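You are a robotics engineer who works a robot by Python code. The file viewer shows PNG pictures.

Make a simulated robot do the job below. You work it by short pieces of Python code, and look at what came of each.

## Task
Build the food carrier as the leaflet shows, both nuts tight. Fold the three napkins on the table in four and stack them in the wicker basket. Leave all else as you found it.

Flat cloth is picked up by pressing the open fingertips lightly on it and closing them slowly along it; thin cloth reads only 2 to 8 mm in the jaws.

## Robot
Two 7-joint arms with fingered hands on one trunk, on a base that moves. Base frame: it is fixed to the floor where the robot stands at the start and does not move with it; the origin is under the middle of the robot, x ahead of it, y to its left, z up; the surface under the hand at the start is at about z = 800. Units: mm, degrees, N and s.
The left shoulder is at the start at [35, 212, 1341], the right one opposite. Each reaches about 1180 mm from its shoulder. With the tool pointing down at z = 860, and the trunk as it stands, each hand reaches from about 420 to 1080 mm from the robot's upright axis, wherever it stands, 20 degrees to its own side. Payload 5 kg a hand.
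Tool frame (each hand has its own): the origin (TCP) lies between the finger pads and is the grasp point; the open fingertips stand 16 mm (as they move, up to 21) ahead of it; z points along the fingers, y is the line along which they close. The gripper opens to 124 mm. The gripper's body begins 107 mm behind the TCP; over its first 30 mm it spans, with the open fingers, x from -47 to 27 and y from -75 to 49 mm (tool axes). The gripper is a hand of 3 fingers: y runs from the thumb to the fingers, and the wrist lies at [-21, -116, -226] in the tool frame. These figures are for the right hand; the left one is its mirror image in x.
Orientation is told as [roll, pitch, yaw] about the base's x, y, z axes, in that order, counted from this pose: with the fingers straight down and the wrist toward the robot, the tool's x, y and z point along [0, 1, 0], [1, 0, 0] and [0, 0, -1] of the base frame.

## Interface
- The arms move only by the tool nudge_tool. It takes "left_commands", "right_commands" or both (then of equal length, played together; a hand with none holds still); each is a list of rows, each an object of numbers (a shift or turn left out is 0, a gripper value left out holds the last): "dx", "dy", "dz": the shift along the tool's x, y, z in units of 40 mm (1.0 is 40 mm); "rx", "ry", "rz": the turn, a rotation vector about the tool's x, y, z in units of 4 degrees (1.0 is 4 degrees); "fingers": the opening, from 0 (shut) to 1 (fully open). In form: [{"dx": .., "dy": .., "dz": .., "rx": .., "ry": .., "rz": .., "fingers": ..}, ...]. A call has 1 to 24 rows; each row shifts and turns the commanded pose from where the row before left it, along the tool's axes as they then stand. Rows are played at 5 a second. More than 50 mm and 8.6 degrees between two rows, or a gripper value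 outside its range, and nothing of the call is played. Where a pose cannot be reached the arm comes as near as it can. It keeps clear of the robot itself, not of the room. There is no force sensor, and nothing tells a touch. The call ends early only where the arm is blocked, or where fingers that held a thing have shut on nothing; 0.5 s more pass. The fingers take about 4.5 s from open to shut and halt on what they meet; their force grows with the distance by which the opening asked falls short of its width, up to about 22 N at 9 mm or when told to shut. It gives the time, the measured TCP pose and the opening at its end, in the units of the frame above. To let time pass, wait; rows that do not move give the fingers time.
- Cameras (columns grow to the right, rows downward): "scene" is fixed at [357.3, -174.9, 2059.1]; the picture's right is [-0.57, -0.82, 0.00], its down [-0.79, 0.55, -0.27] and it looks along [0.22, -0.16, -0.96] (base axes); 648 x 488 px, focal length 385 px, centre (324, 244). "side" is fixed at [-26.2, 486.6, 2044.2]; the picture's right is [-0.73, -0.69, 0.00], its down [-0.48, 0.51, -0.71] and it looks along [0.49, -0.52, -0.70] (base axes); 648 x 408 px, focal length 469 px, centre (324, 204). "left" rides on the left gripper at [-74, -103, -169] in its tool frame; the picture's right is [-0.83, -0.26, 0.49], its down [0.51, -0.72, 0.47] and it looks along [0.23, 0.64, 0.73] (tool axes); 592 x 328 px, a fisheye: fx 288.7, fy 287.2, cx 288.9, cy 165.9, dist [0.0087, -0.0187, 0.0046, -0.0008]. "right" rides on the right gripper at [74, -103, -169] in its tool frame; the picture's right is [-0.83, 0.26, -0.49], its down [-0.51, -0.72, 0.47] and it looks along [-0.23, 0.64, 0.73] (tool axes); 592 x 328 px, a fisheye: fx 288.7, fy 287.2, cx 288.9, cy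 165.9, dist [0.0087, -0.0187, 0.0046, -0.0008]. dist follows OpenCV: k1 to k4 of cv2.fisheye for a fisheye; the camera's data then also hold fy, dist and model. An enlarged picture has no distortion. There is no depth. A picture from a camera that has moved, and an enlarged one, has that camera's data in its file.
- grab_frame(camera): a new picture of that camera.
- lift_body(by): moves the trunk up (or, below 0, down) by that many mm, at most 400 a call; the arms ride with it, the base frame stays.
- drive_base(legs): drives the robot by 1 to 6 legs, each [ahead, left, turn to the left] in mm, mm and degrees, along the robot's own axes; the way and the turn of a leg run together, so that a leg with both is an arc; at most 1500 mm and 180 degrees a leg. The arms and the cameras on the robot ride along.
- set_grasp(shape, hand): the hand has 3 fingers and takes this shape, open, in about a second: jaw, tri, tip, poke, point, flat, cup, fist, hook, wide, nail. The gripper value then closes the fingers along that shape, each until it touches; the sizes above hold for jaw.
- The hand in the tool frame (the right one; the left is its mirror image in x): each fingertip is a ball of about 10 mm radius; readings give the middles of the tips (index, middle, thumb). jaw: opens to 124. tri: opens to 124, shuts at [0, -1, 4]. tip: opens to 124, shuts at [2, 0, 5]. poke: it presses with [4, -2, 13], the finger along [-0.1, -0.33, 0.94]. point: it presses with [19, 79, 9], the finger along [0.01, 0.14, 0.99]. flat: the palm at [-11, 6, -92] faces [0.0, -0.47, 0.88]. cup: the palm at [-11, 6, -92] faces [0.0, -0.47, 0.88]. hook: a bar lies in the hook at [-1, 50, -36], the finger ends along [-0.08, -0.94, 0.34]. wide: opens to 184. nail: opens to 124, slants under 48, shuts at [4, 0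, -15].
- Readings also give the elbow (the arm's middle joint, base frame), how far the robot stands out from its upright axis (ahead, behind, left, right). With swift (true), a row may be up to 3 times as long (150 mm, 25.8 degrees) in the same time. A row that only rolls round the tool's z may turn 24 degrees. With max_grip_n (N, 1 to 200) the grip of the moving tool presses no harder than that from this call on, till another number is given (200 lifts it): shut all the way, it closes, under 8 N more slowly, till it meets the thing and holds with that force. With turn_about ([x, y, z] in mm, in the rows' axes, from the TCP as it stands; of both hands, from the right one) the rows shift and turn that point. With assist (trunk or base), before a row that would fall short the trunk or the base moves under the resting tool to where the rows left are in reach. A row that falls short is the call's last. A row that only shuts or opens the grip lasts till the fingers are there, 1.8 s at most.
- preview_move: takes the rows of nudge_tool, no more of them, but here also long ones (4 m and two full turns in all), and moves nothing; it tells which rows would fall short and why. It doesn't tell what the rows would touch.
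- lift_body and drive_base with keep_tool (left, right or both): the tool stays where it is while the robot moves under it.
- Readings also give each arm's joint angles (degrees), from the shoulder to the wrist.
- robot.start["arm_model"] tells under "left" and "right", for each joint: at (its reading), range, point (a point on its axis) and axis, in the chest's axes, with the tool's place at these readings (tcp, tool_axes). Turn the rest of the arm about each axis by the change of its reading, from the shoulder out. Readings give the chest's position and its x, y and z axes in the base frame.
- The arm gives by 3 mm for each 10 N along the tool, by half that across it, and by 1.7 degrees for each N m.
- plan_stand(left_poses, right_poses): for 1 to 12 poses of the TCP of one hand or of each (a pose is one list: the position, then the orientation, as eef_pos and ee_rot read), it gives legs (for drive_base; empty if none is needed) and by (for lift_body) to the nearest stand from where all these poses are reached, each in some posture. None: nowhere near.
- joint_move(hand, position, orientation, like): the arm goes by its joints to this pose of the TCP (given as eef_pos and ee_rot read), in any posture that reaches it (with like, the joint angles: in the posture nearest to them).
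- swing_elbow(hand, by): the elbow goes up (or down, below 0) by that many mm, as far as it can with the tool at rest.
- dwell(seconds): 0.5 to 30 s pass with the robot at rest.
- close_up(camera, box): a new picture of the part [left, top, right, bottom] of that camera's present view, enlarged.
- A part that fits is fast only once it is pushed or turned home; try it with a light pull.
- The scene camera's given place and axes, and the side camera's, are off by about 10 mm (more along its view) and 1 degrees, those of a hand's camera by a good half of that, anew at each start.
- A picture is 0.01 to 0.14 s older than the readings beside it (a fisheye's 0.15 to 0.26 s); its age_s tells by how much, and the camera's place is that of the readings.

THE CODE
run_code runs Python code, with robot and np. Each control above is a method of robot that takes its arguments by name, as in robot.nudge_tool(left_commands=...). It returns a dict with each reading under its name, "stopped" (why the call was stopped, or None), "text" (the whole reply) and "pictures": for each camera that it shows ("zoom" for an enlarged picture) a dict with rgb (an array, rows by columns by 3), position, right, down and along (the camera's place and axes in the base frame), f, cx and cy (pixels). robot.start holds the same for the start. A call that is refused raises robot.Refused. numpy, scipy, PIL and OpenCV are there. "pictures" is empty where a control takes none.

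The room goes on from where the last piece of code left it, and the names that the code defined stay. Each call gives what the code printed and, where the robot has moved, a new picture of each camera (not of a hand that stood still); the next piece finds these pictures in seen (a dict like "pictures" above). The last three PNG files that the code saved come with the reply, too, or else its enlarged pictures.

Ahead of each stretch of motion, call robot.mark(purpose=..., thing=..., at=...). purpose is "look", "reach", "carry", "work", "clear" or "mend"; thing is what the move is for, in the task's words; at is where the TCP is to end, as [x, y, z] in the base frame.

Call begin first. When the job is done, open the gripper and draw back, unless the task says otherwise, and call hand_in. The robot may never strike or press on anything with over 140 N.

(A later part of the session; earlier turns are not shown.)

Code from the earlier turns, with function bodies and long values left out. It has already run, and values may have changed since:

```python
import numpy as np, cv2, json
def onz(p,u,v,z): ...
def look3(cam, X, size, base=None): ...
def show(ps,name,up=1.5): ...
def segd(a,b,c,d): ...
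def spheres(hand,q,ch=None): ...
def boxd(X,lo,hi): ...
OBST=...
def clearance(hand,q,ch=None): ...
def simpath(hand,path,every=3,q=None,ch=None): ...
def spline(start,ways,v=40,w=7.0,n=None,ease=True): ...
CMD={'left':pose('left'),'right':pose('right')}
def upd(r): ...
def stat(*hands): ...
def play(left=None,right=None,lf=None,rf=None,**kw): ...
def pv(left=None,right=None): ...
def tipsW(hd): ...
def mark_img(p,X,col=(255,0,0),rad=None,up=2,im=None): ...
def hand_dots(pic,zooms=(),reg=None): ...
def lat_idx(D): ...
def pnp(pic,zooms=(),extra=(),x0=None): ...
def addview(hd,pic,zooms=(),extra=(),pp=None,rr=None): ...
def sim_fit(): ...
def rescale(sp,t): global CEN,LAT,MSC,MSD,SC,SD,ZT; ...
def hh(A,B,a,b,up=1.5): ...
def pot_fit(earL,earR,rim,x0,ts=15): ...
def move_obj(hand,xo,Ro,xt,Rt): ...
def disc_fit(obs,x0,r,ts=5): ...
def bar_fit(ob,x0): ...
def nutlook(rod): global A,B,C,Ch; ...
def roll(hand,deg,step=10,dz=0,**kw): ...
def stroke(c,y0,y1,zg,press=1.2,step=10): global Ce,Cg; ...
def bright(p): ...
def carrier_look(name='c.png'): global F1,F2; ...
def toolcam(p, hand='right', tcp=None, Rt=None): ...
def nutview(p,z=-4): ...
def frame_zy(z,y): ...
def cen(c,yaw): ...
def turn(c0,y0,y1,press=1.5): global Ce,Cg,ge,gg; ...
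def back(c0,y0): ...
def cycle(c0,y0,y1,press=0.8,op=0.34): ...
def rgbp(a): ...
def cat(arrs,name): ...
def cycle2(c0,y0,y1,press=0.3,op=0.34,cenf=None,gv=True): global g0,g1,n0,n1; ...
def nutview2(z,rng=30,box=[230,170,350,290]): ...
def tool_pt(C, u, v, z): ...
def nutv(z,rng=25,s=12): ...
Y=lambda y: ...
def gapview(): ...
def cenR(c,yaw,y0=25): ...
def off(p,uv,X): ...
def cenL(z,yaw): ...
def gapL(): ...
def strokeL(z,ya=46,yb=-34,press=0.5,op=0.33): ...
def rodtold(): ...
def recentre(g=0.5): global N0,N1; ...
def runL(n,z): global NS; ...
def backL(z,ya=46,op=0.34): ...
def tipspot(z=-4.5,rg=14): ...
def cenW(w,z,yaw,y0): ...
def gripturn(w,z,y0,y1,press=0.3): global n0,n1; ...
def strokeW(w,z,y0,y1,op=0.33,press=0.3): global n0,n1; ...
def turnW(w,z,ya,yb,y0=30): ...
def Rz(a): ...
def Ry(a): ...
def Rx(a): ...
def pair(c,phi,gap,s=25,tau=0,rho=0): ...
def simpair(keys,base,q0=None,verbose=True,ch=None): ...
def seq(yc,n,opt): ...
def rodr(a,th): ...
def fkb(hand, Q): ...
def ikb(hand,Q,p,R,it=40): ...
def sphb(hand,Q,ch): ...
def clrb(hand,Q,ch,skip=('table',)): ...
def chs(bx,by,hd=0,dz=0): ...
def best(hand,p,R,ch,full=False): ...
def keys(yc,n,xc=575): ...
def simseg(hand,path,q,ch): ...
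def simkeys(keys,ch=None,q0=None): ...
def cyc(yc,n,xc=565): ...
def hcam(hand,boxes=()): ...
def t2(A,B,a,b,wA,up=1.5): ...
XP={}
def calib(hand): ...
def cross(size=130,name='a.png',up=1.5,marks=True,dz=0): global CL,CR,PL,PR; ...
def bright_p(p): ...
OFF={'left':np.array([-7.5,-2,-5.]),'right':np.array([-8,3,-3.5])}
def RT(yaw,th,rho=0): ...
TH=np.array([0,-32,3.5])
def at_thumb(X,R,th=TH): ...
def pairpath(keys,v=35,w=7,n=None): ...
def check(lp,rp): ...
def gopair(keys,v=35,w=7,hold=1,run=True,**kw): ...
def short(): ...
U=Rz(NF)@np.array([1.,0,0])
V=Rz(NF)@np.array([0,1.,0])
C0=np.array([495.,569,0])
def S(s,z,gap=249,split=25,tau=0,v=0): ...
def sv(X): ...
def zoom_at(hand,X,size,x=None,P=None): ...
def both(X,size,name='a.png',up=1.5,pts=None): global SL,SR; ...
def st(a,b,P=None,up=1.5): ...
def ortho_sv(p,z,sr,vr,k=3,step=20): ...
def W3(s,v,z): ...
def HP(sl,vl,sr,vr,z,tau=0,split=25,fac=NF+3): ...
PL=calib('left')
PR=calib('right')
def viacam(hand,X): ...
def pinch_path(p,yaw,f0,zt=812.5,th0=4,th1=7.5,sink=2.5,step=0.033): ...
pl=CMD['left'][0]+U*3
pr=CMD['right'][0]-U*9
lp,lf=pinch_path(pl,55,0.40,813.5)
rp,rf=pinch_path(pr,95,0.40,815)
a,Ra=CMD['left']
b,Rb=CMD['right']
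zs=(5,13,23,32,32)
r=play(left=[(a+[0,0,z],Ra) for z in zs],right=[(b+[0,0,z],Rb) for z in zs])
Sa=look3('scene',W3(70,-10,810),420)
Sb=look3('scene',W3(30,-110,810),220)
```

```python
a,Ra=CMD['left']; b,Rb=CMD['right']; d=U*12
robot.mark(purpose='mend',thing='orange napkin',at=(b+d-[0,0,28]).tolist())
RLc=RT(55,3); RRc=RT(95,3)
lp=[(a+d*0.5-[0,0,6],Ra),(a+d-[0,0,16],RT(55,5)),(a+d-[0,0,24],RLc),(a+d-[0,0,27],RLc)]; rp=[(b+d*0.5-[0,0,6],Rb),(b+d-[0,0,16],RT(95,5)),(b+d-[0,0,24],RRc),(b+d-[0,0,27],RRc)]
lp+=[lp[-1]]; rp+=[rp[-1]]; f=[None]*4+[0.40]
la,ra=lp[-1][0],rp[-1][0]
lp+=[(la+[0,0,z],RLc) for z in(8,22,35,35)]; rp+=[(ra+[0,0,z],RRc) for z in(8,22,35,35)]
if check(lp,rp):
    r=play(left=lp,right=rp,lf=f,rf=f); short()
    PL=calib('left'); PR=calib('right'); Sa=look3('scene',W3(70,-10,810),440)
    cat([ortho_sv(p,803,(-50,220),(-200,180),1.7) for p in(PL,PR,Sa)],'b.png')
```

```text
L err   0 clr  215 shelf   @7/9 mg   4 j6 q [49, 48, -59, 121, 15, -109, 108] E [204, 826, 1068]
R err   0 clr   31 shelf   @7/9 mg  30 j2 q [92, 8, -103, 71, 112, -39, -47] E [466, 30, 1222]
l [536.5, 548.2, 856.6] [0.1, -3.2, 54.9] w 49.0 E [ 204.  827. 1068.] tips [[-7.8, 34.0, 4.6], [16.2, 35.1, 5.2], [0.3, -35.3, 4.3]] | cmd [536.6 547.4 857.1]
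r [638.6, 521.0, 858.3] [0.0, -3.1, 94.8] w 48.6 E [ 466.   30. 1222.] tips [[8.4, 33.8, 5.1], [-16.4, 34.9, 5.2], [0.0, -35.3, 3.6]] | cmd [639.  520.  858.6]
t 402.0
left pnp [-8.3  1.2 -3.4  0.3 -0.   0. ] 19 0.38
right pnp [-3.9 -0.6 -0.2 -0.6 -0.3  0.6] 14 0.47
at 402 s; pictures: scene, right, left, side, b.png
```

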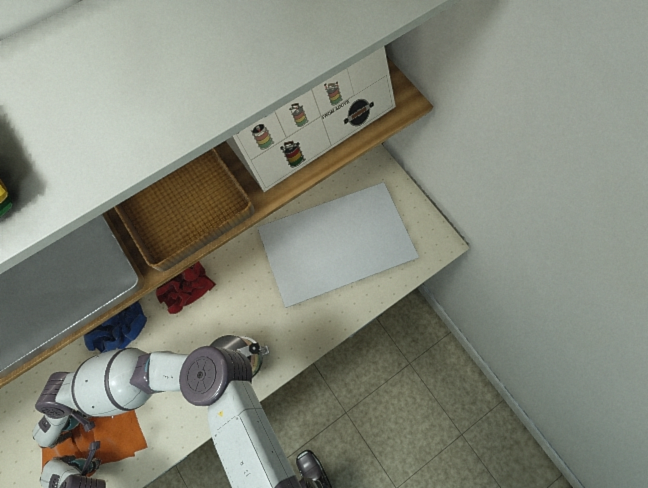

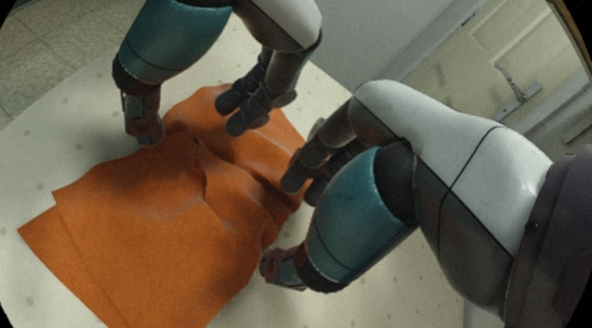

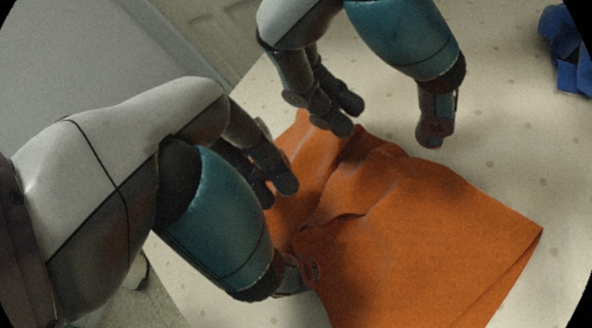

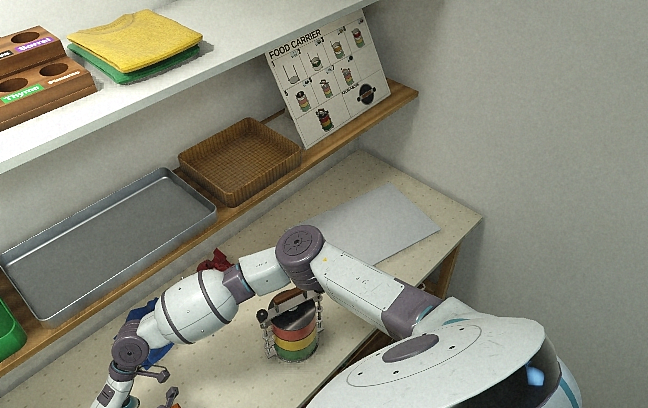

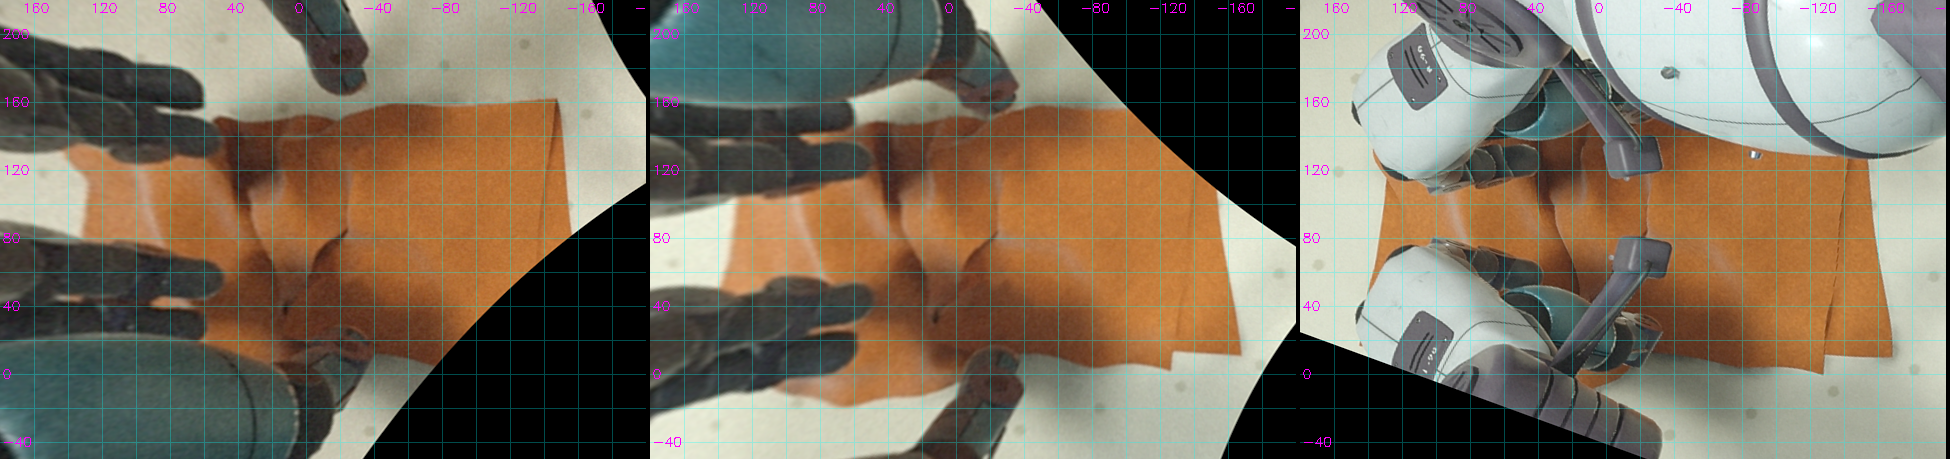

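```python
import inspect
a=robot.grab_frame(camera='scene'); b=robot.grab_frame(camera='side')
from PIL import Image
Image.fromarray(a['pictures']['scene']['rgb']).save('sc.png'); Image.fromarray(b['pictures']['side']['rgb']).save('sd.png')
print(a['text'][:1500])
```

```text
taken
at 402 s; pictures: sc.png, sd.png
```

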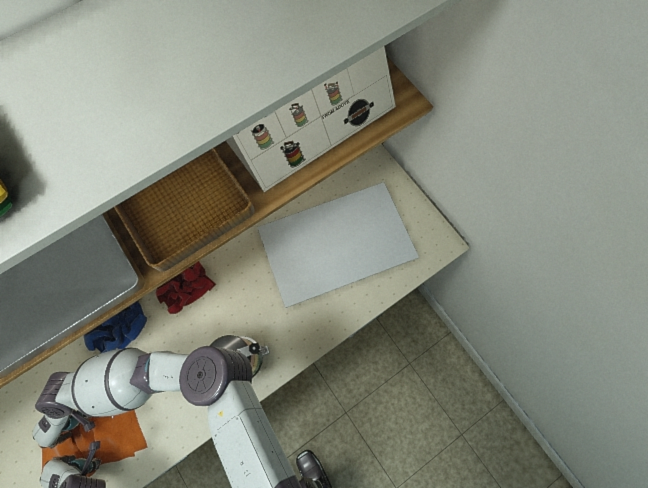

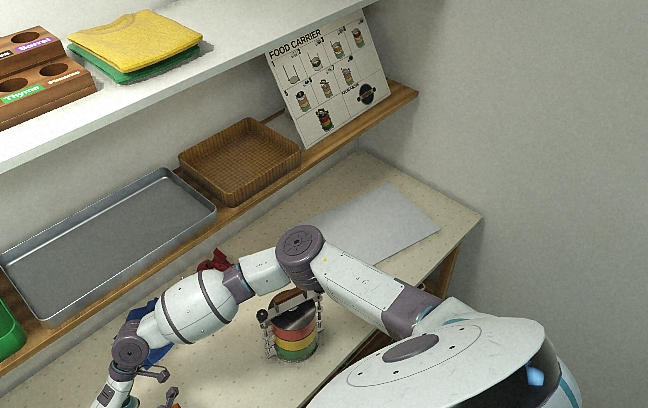

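```python
print(OBST); print(TH,OFF,C0,U,V)
stat()
PL=calib('left'); PR=calib('right')
show([bright_p(PL),bright_p(PR)],'a.png',1.5)
cat([ortho_sv(PL,801,(-60,220),(-220,200),k=2),ortho_sv(PR,801,(-60,220),(-220,200),k=2)],'b.png')
```

```text
{'shelf': ([728, -790, 1157], [1000, 1500, 1180]), 'upshelf': ([676, -790, 1598], [1000, 1500, 1620]), 'wallR': ([-2000, -1500, 0], [2000, -792, 2500]), 'wallB': ([975, -2000, 0], [2000, 2000, 2500]), 'table': ([376, -790, 700], [975, 1500, 803]), 'basket': ([746, -240, 1178], [988, 30, 1229]), 'tray': ([738, 65, 1178], [985, 600, 1218]), 'carrier': ([455, -20, 800], [585, 115, 998]), 'handle': ([500, 0, 998], [540, 98, 1043]), 'nutL': ([522, 110, 800], [558, 146, 1014]), 'nutR': ([480, -50, 800], [516, -15, 1014]), 'leaf0': ([770, -700, 1178], [985, -275, 1250]), 'leaf1': ([795, -700, 1178], [985, -275, 1320]), 'leaf2': ([820, -700, 1178], [985, -275, 1390]), 'leaf3': ([845, -700, 1178], [985, -275, 1460]), 'leaf4': ([870, -700, 1178], [985, -275, 1520])}
[  0.  -32.    3.5] {'left': array([-7.5, -2. , -5. ]), 'right': array([-8. ,  3. , -3.5])} [495. 569.   0.] [ 0.97 -0.26  0.  ] [0.26 0.97 0.  ]
left [536.5, 548.2, 856.6] [0.1, -3.2, 54.9] w 49.0 E [203.9, 827.1, 1068.1] q [48.9, 48.6, -59.0, 120.8, 14.8, -109.3, 107.7] tips [[-7.8, 34.0, 4.6], [16.2, 35.1, 5.2], [0.3, -35.3, 4.3]] | cmd [536.6 547.4 857.1] [ 0. -3. 55.]
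right [638.6, 521.0, 858.3] [0.0, -3.1, 94.8] w 48.6 E [465.9, 30.1, 1222.1] q [92.0, 8.4, -103.3, 71.1, 111.7, -39.1, -47.1] tips [[8.4, 33.8, 5.1], [-16.4, 34.9, 5.2], [0.0, -35.3, 3.6]] | cmd [639.  520.  858.6] [ 0. -3. 95.]
t 402.0 chest [-16.8, 276.5, 1346.0] base [-34.8, 274.2, 0.2]
left pnp [-8.4  1.5 -3.1  0.3  0.  -0. ] 18 0.39
right pnp [-3.5 -0.5  0.1 -0.6 -0.3  0.6] 14 0.5
at 402 s; pictures: a.png, b.png
```

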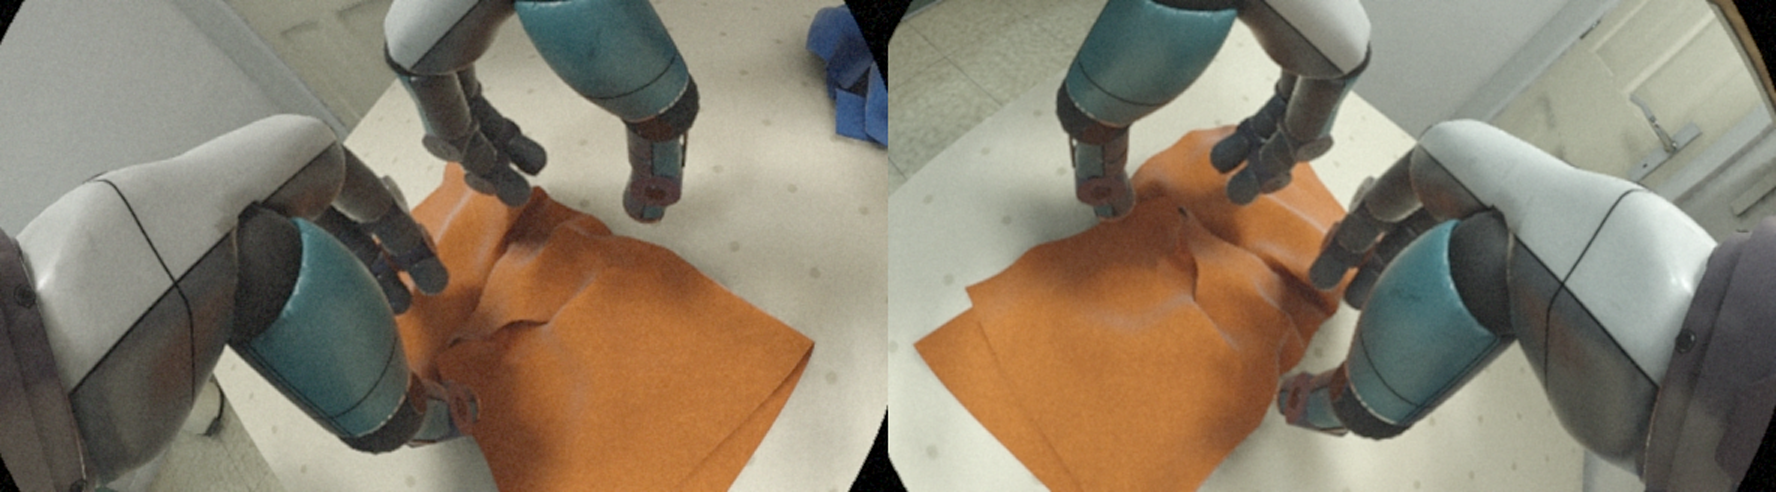

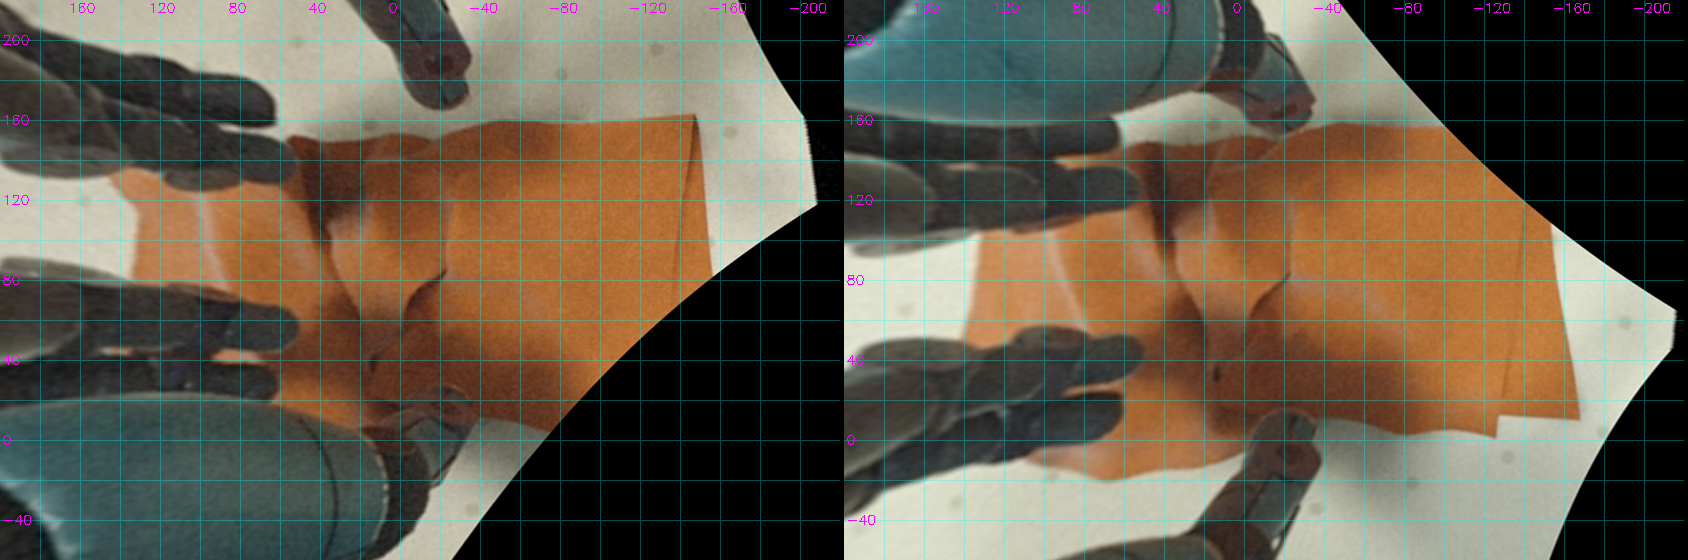

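```python
A=zoom_at('right',W3(50,60,805),260,XP['right']); B=zoom_at('left',W3(80,20,805),260,XP['left'])
show([bright_p(A),bright_p(B)],'a.png',1.4)
z=look3('scene',W3(80,0,800),420); show([bright_p(z)],'b.png',1.3)
cat([ortho_sv(A,801,(-60,200),(-100,200),k=3),ortho_sv(B,801,(-60,200),(-100,200),k=3)],'c.png')
```

```text
at 402 s; pictures: a.png, b.png, c.png
```

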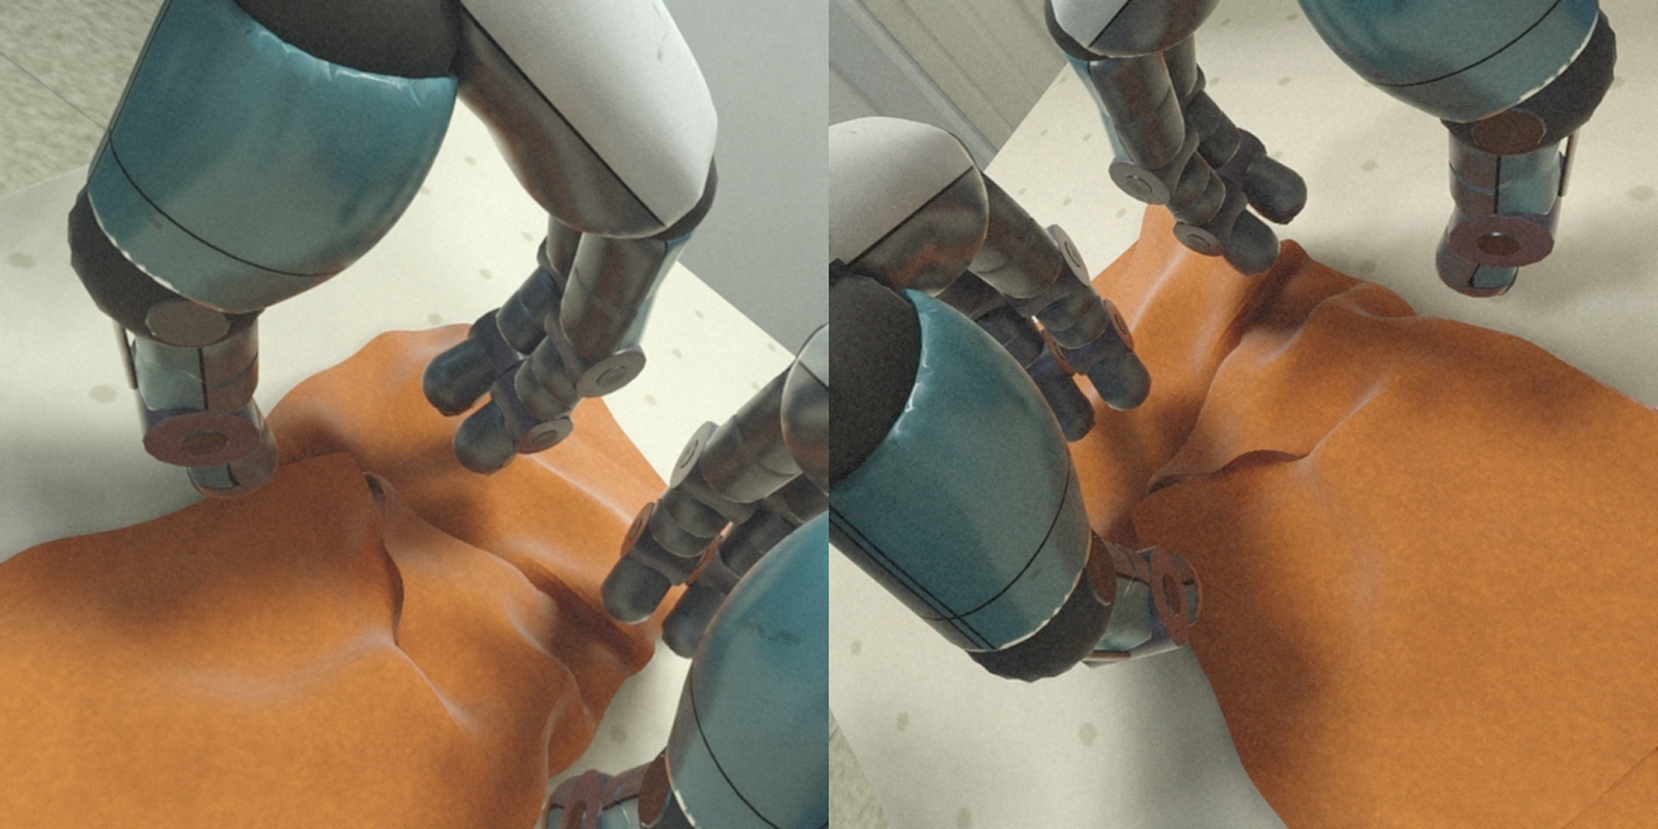

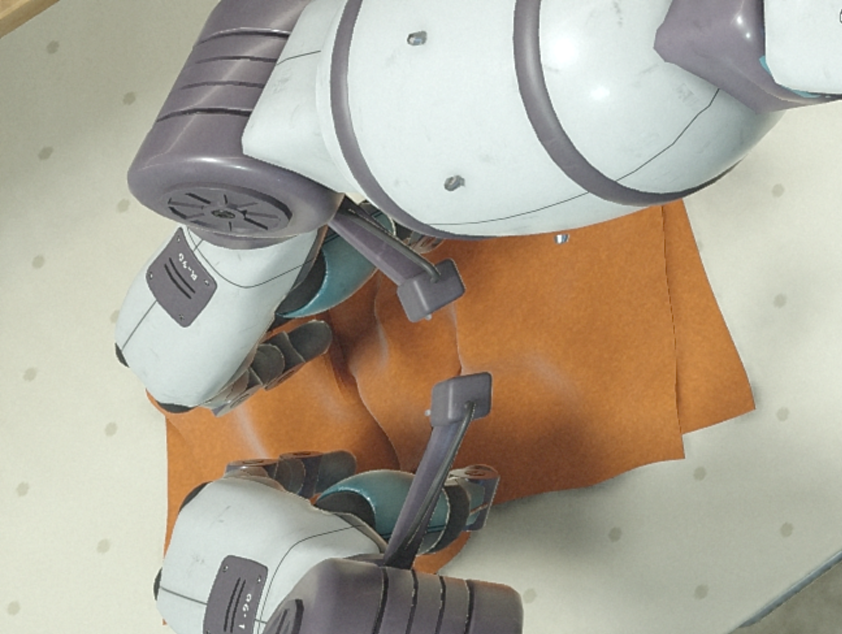

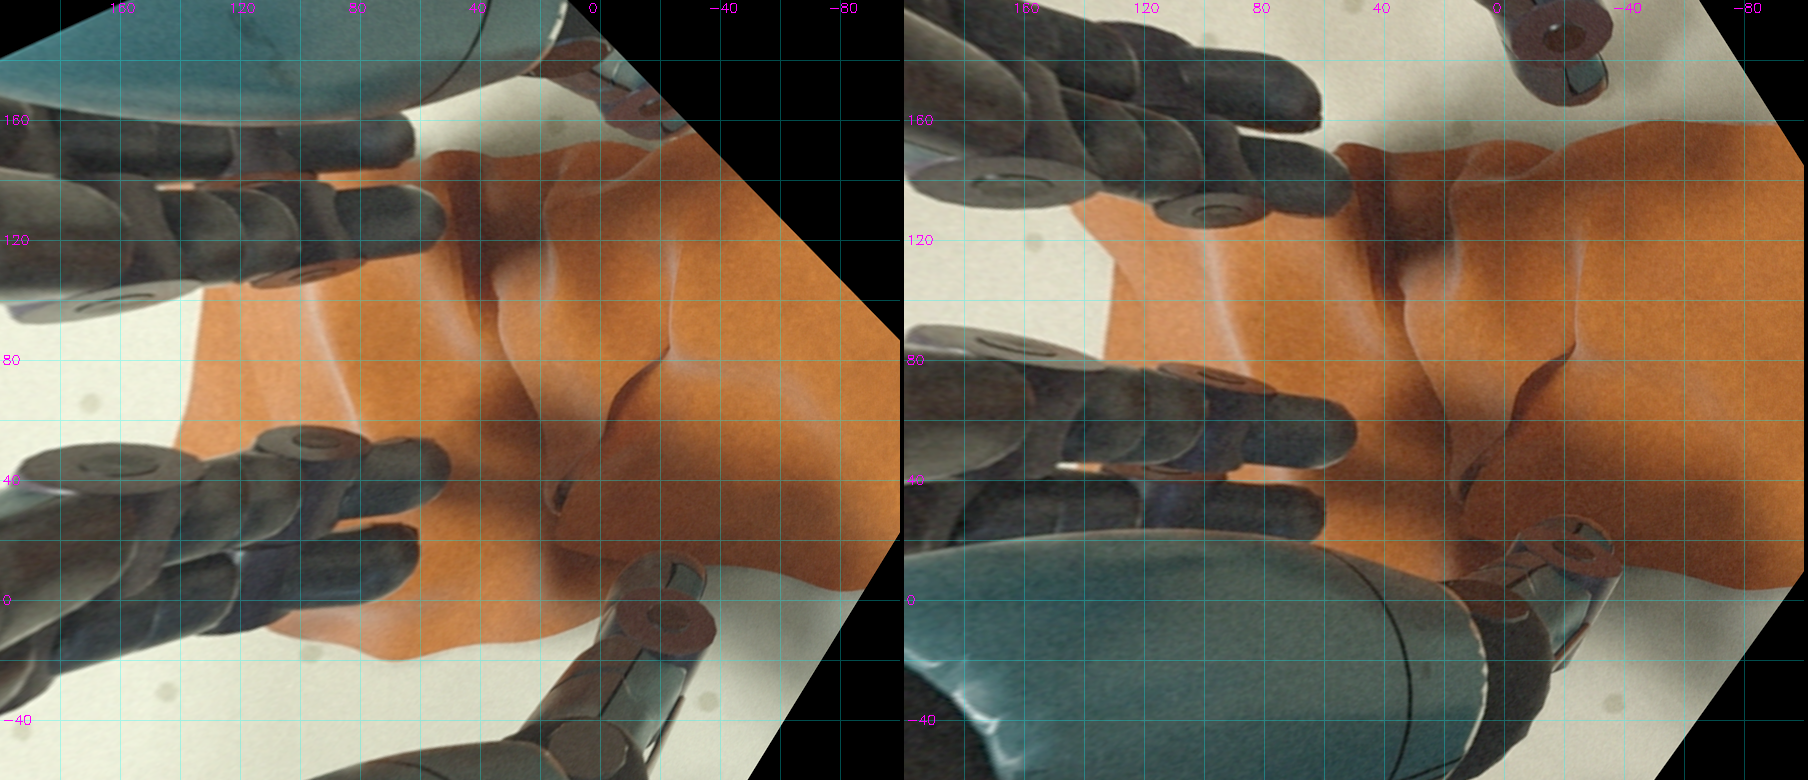

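```python
cross(130)
for hd in('left','right'):
    T=tipsW(hd); Tv=viacam(hd,T); print(hd,[sv(t).tolist() for t in T],'viacam-told',(Tv-T).mean(0).round(1))
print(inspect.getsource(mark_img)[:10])
```

```text
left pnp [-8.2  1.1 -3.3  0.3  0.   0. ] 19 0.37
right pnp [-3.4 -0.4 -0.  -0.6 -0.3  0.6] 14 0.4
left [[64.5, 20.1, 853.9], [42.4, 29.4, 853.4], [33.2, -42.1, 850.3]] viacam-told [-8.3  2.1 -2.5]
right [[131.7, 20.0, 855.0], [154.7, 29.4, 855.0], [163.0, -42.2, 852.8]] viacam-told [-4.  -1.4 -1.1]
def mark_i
at 402 s; pictures: a.png
```

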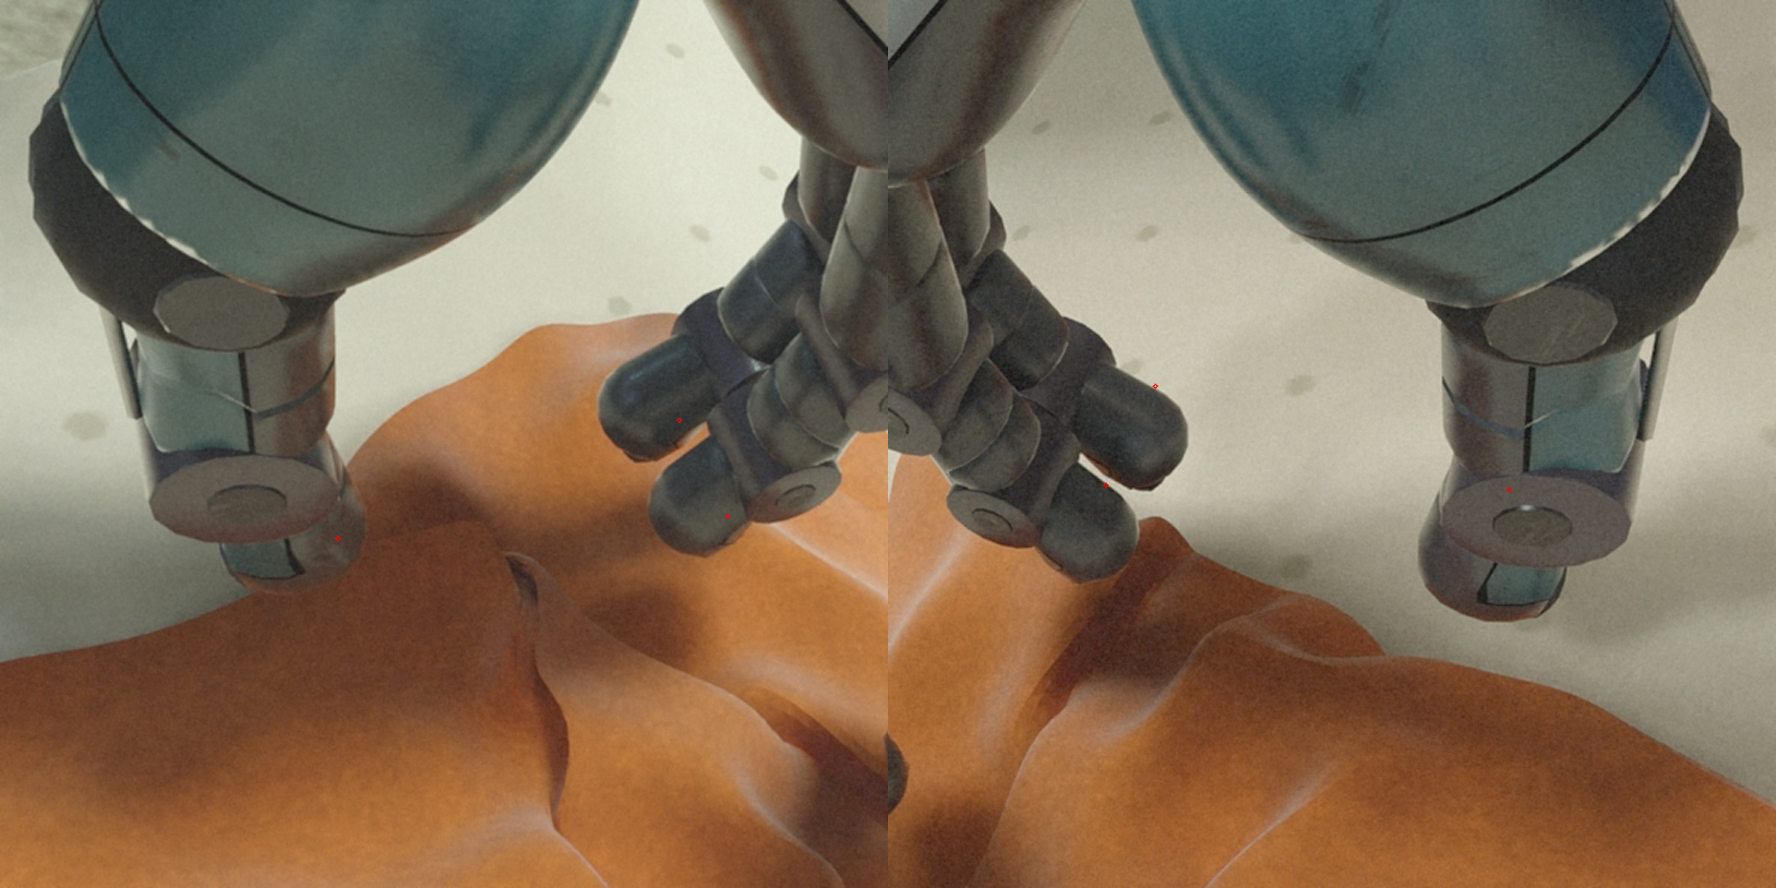

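```python
OFF={'left':np.array([-7.5,-1.,-5.]),'right':np.array([-7.,0.,-4.])}
def TT(hd,s,v,z):
    X=W3(s,v,z); X[:2]-=OFF[hd][:2]; return X
k0=(TT('left',50,-6,832),RT(55,2.5)); k1=(TT('left',50,-6,820),RT(55,2.5)); k2=(TT('left',74.5,-23.5,819.5),RT(52,2.2)); k3=(TT('left',74,-23,850),RT(52,3))
a=spline(CMD['left'],[k0,k1],v=14,w=4); b=spline(k1,[k2],n=8,ease=False); c=spline(k2,[k3],v=14)
lp=a+b+[k2]+c+[k3]; lf=[0.58]+[None]*(len(a)-1)+list(np.linspace(0.58,0.925,9)[1:])+[None]*(len(c)+2)
r1=(TT('right',182,-8,870),RT(95,3))
rp=spline(CMD['right'],[r1],n=len(a)+4)
robot.mark(purpose='mend',thing='orange napkin',at=k3[0].tolist())
if check(lp,rp):
    r=play(left=lp,right=rp,lf=lf); short(); print(r['stopped'])
    PL=calib('left'); PR=calib('right')
    show([bright_p(PL),bright_p(PR)],'a.png',1.5)
    cat([ortho_sv(PL,801,(-60,220),(-220,200),k=2),ortho_sv(PR,801,(-60,220),(-220,200),k=2)],'b.png')
```

```text
L err   0 clr  200 shelf   @16/18 mg   6 j6 q [51, 46, -60, 117, 14, -107, 105] E [225, 809, 1062]
R err   0 clr    4 shelf   @7/8 mg  30 j2 q [92, 7, -100, 65, 115, -44, -53] E [467, 42, 1220]
l [567.9, 528.3, 849.4] [-0.1, -2.8, 52.2] w 113.2 E [ 226.  809. 1064.] tips [[-9.4, 67.0, 4.8], [15.6, 65.8, 5.0], [0.0, -67.7, 2.9]] | cmd [568.  528.6 850. ]
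r [674.9, 514.7, 869.7] [0.1, -3.1, 94.8] w 48.6 E [ 465.   41. 1217.] tips [[8.4, 33.8, 5.1], [-16.4, 34.9, 5.2], [0.0, -35.3, 3.6]] | cmd [675.7 514.2 870. ]
t 405.7
None
left pnp [-7.8  1.6 -4.2  0.3  0.  -0. ] 20 0.45
right pnp [-3.6 -0.8 -0.7 -0.4 -0.3  0.6] 14 0.39
at 406 s; pictures: scene, right, left, side, a.png, b.png
```

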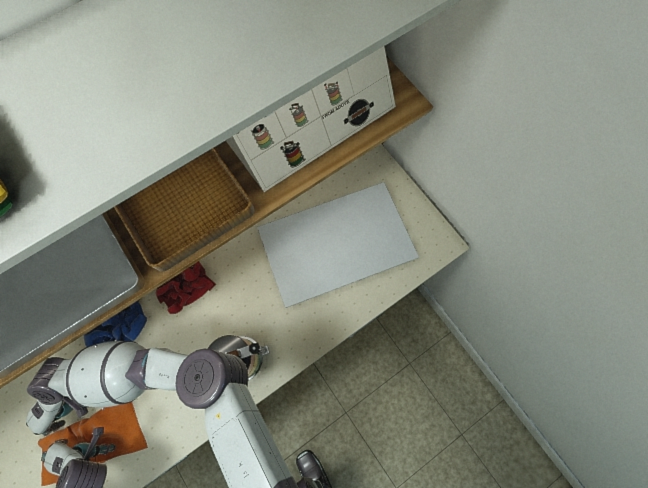

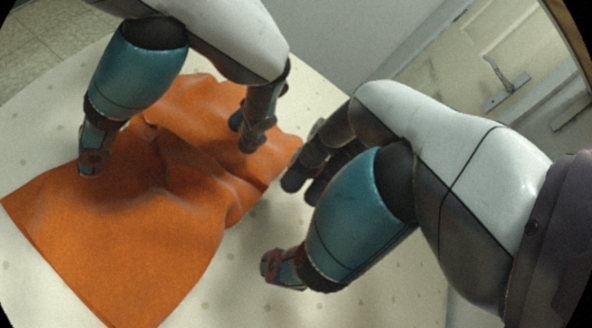

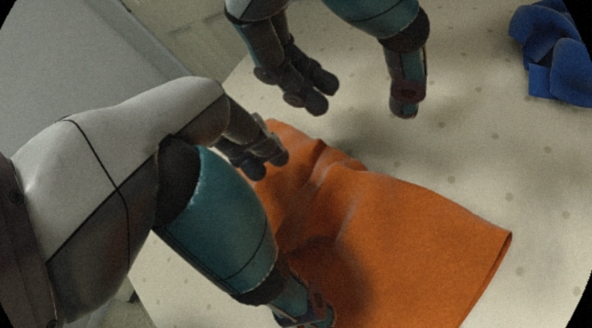

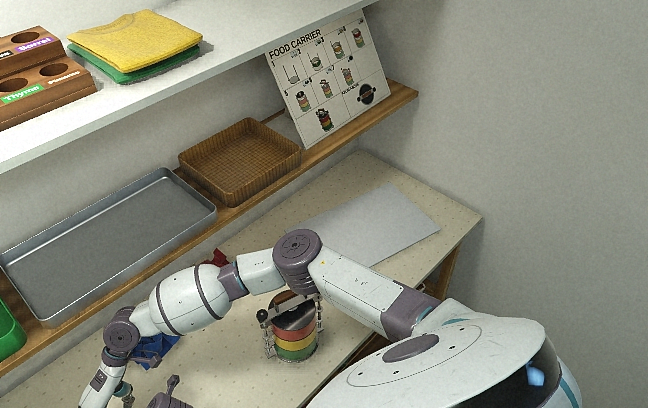

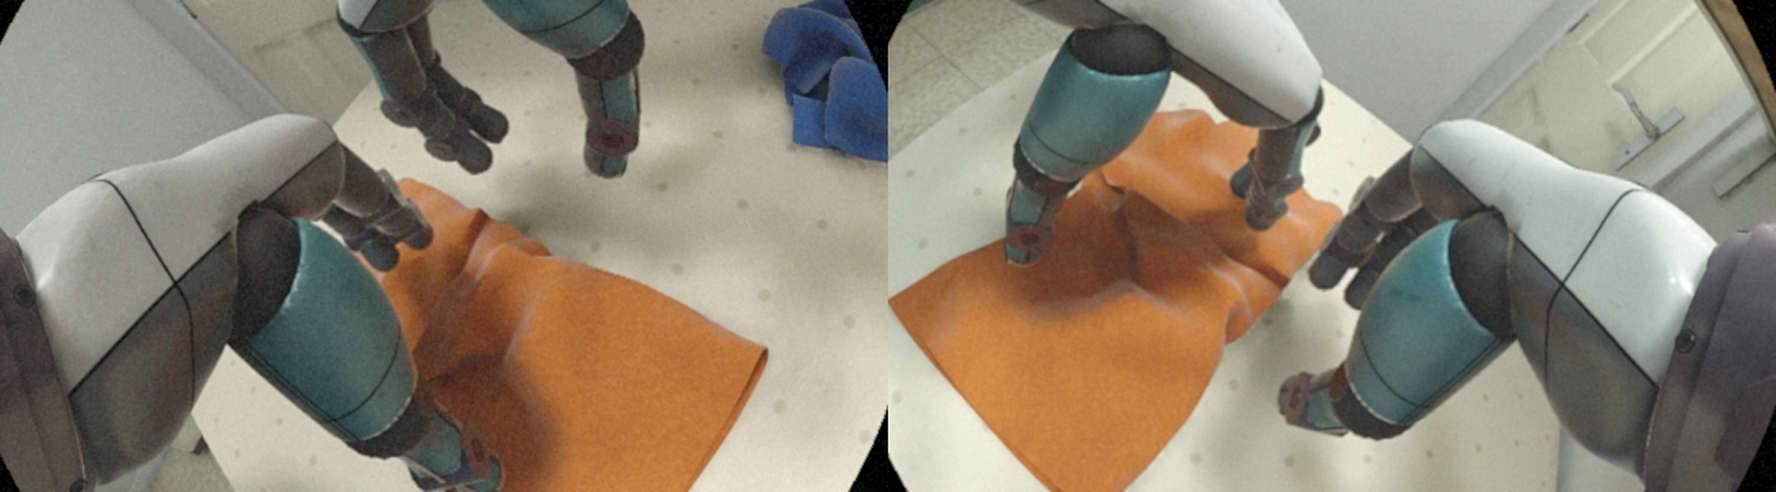

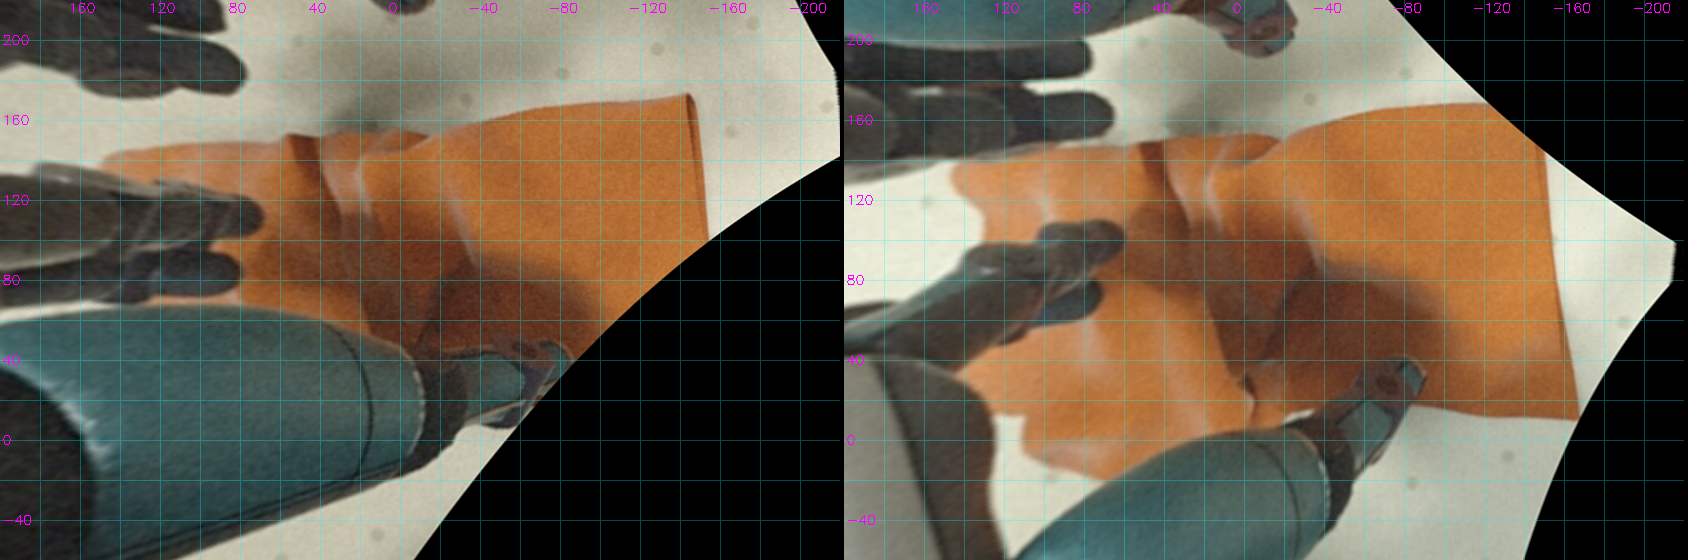

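```python
A=zoom_at('right',W3(30,10,805),200,XP['right']); z=look3('scene',W3(60,0,800),380)
show([bright_p(A),bright_p(z)],'a.png',1.4)
cat([ortho_sv(A,801,(-40,120),(-100,160),k=4),ortho_sv(z,801,(-40,120),(-180,80),k=4)],'c.png')
stat()
```

```text
left [567.9, 528.3, 849.4] [-0.1, -2.8, 52.2] w 113.2 E [226.0, 809.0, 1063.9] q [51.5, 45.7, -60.5, 116.5, 14.8, -106.5, 105.0] tips [[-9.4, 67.0, 4.8], [15.6, 65.8, 5.0], [0.0, -67.7, 2.9]] | cmd [568.  528.6 850. ] [ 0. -3. 52.]
right [674.9, 514.7, 869.7] [0.1, -3.1, 94.8] w 48.6 E [465.1, 40.8, 1216.9] q [91.1, 7.1, -99.8, 64.7, 113.9, -43.8, -52.3] tips [[8.4, 33.8, 5.1], [-16.4, 34.9, 5.2], [0.0, -35.3, 3.6]] | cmd [675.7 514.2 870. ] [ 0. -3. 95.]
t 405.7 chest [-17.2, 276.4, 1346.2] base [-34.8, 274.2, 0.2]
at 406 s; pictures: a.png
```

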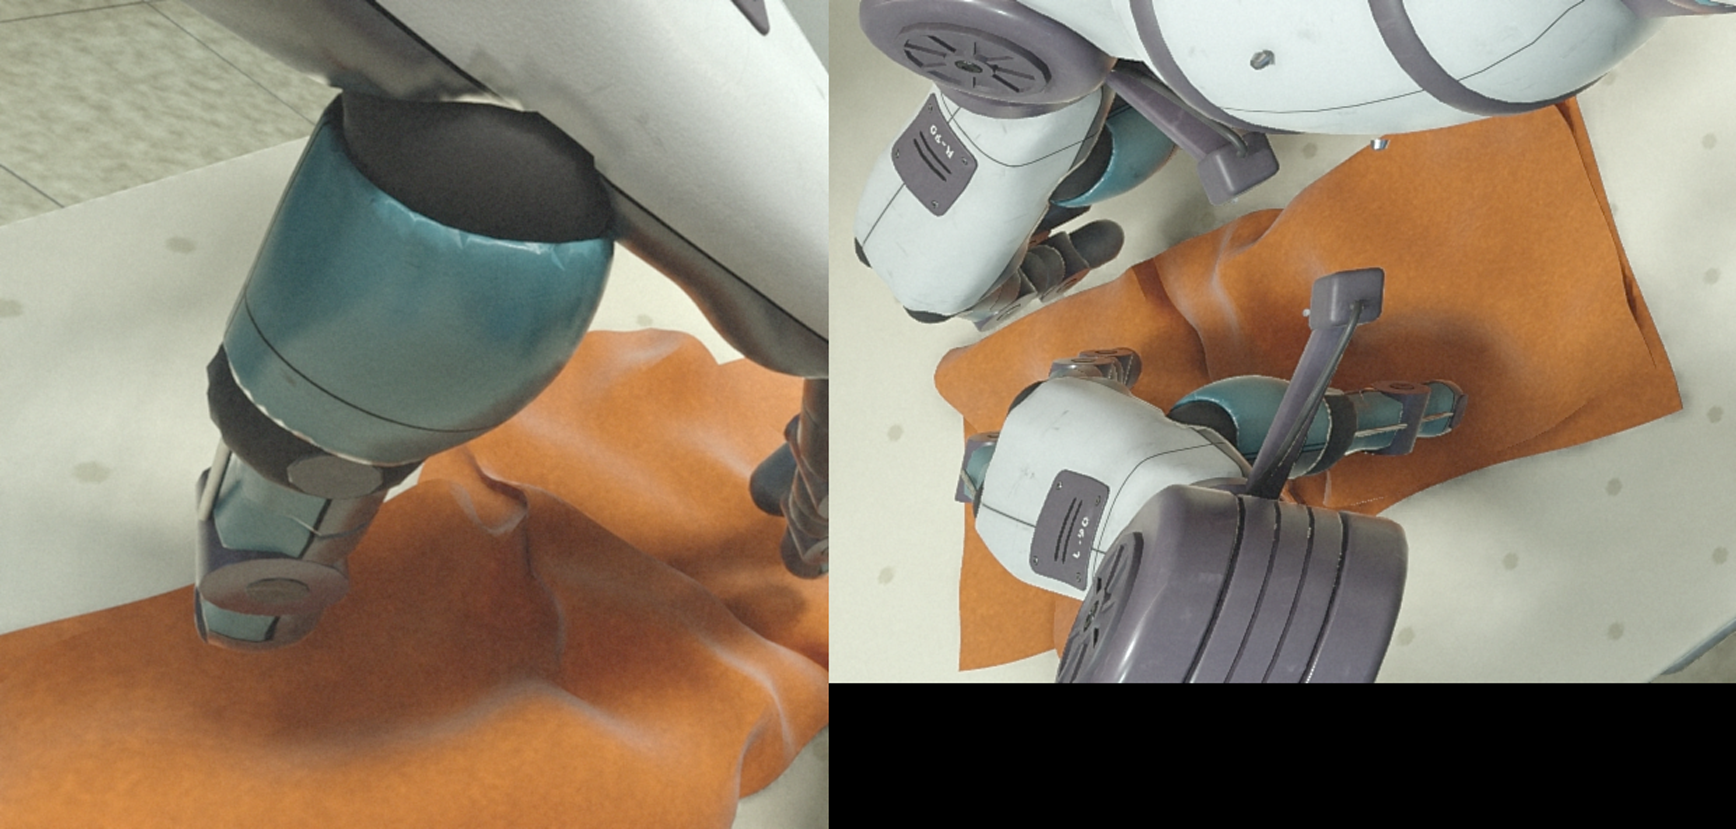

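```python
def thumb_pose(hd,s,v,zt,yaw,th,f):
    R=RT(yaw,th); half=(f*124+21)/2+0.3; t=np.array([0,-half,4.2-2.0*max(0,f-0.4)])
    return (TT(hd,s,v,zt)-R@t,R)
f=0.42
k0=thumb_pose('left',32,46,838,54,11,f); k1=thumb_pose('left',30,46,815.8,54,11,f); k2=thumb_pose('left',62,77,815.8,54,11,f); k3=thumb_pose('left',58,70,840,54,10,f); k4=thumb_pose('left',18,-42,850,55,4,f)
a=spline(CMD['left'],[k0,k1],v=26,w=4); b=spline(k1,[k2],v=8); c=spline(k2,[k3,k4],v=28)
lp=a+[k1]+b+c+[k4]; lf=[0.7,0.55,f]
r1=(TT('right',143,4,858),RT(95,4))
n0=len(a)+1+len(b)+2
rp=[CMD['right']]*n0+spline(CMD['right'],[r1],n=len(lp)-n0-1)+[r1]
robot.mark(purpose='mend',thing='orange napkin',at=k4[0].tolist())
if check(lp,rp):
    r=play(left=lp,right=rp,lf=lf); short(); print(r['stopped'])
    PL=calib('left'); PR=calib('right')
    A=zoom_at('right',W3(30,10,805),200,XP['right']); z=look3('scene',W3(60,0,800),380)
    show([bright_p(A),bright_p(z)],'a.png',1.4)
    cat([ortho_sv(PL,801,(-60,220),(-220,200),k=2),ortho_sv(PR,801,(-60,220),(-220,200),k=2)],'b.png')
```

```text
L err   0 clr  194 shelf   @16/23 mg   5 j6 q [49, 50, -60, 122, 14, -109, 109] E [200, 834, 1074]
R err   0 clr    4 shelf   @0/23 mg  29 j2 q [91, 7, -102, 69, 112, -40, -48] E [464, 42, 1213]
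l [529.7, 554.5, 855.7] [0.0, -4.0, 55.2] w 51.3 E [ 200.  833. 1073.] tips [[-9.5, 35.3, 4.9], [15.8, 35.6, 4.1], [-0.1, -37.2, 4.5]] | cmd [529.9 554.6 856.7]
r [640.9, 536.5, 857.9] [0.1, -3.8, 94.8] w 48.6 E [ 465.   44. 1217.] tips [[8.4, 33.8, 5.1], [-16.4, 34.9, 5.2], [0.0, -35.3, 3.6]] | cmd [641.2 535.9 858. ]
t 410.6
None
left pnp [-9.2  2.9 -2.2  0.  -0.2 -0. ] 21 0.49
right pnp [-2.5 -0.4  0.6 -0.6 -0.3  0.6] 13 0.51
at 411 s; pictures: scene, right, left, side, a.png, b.png
```

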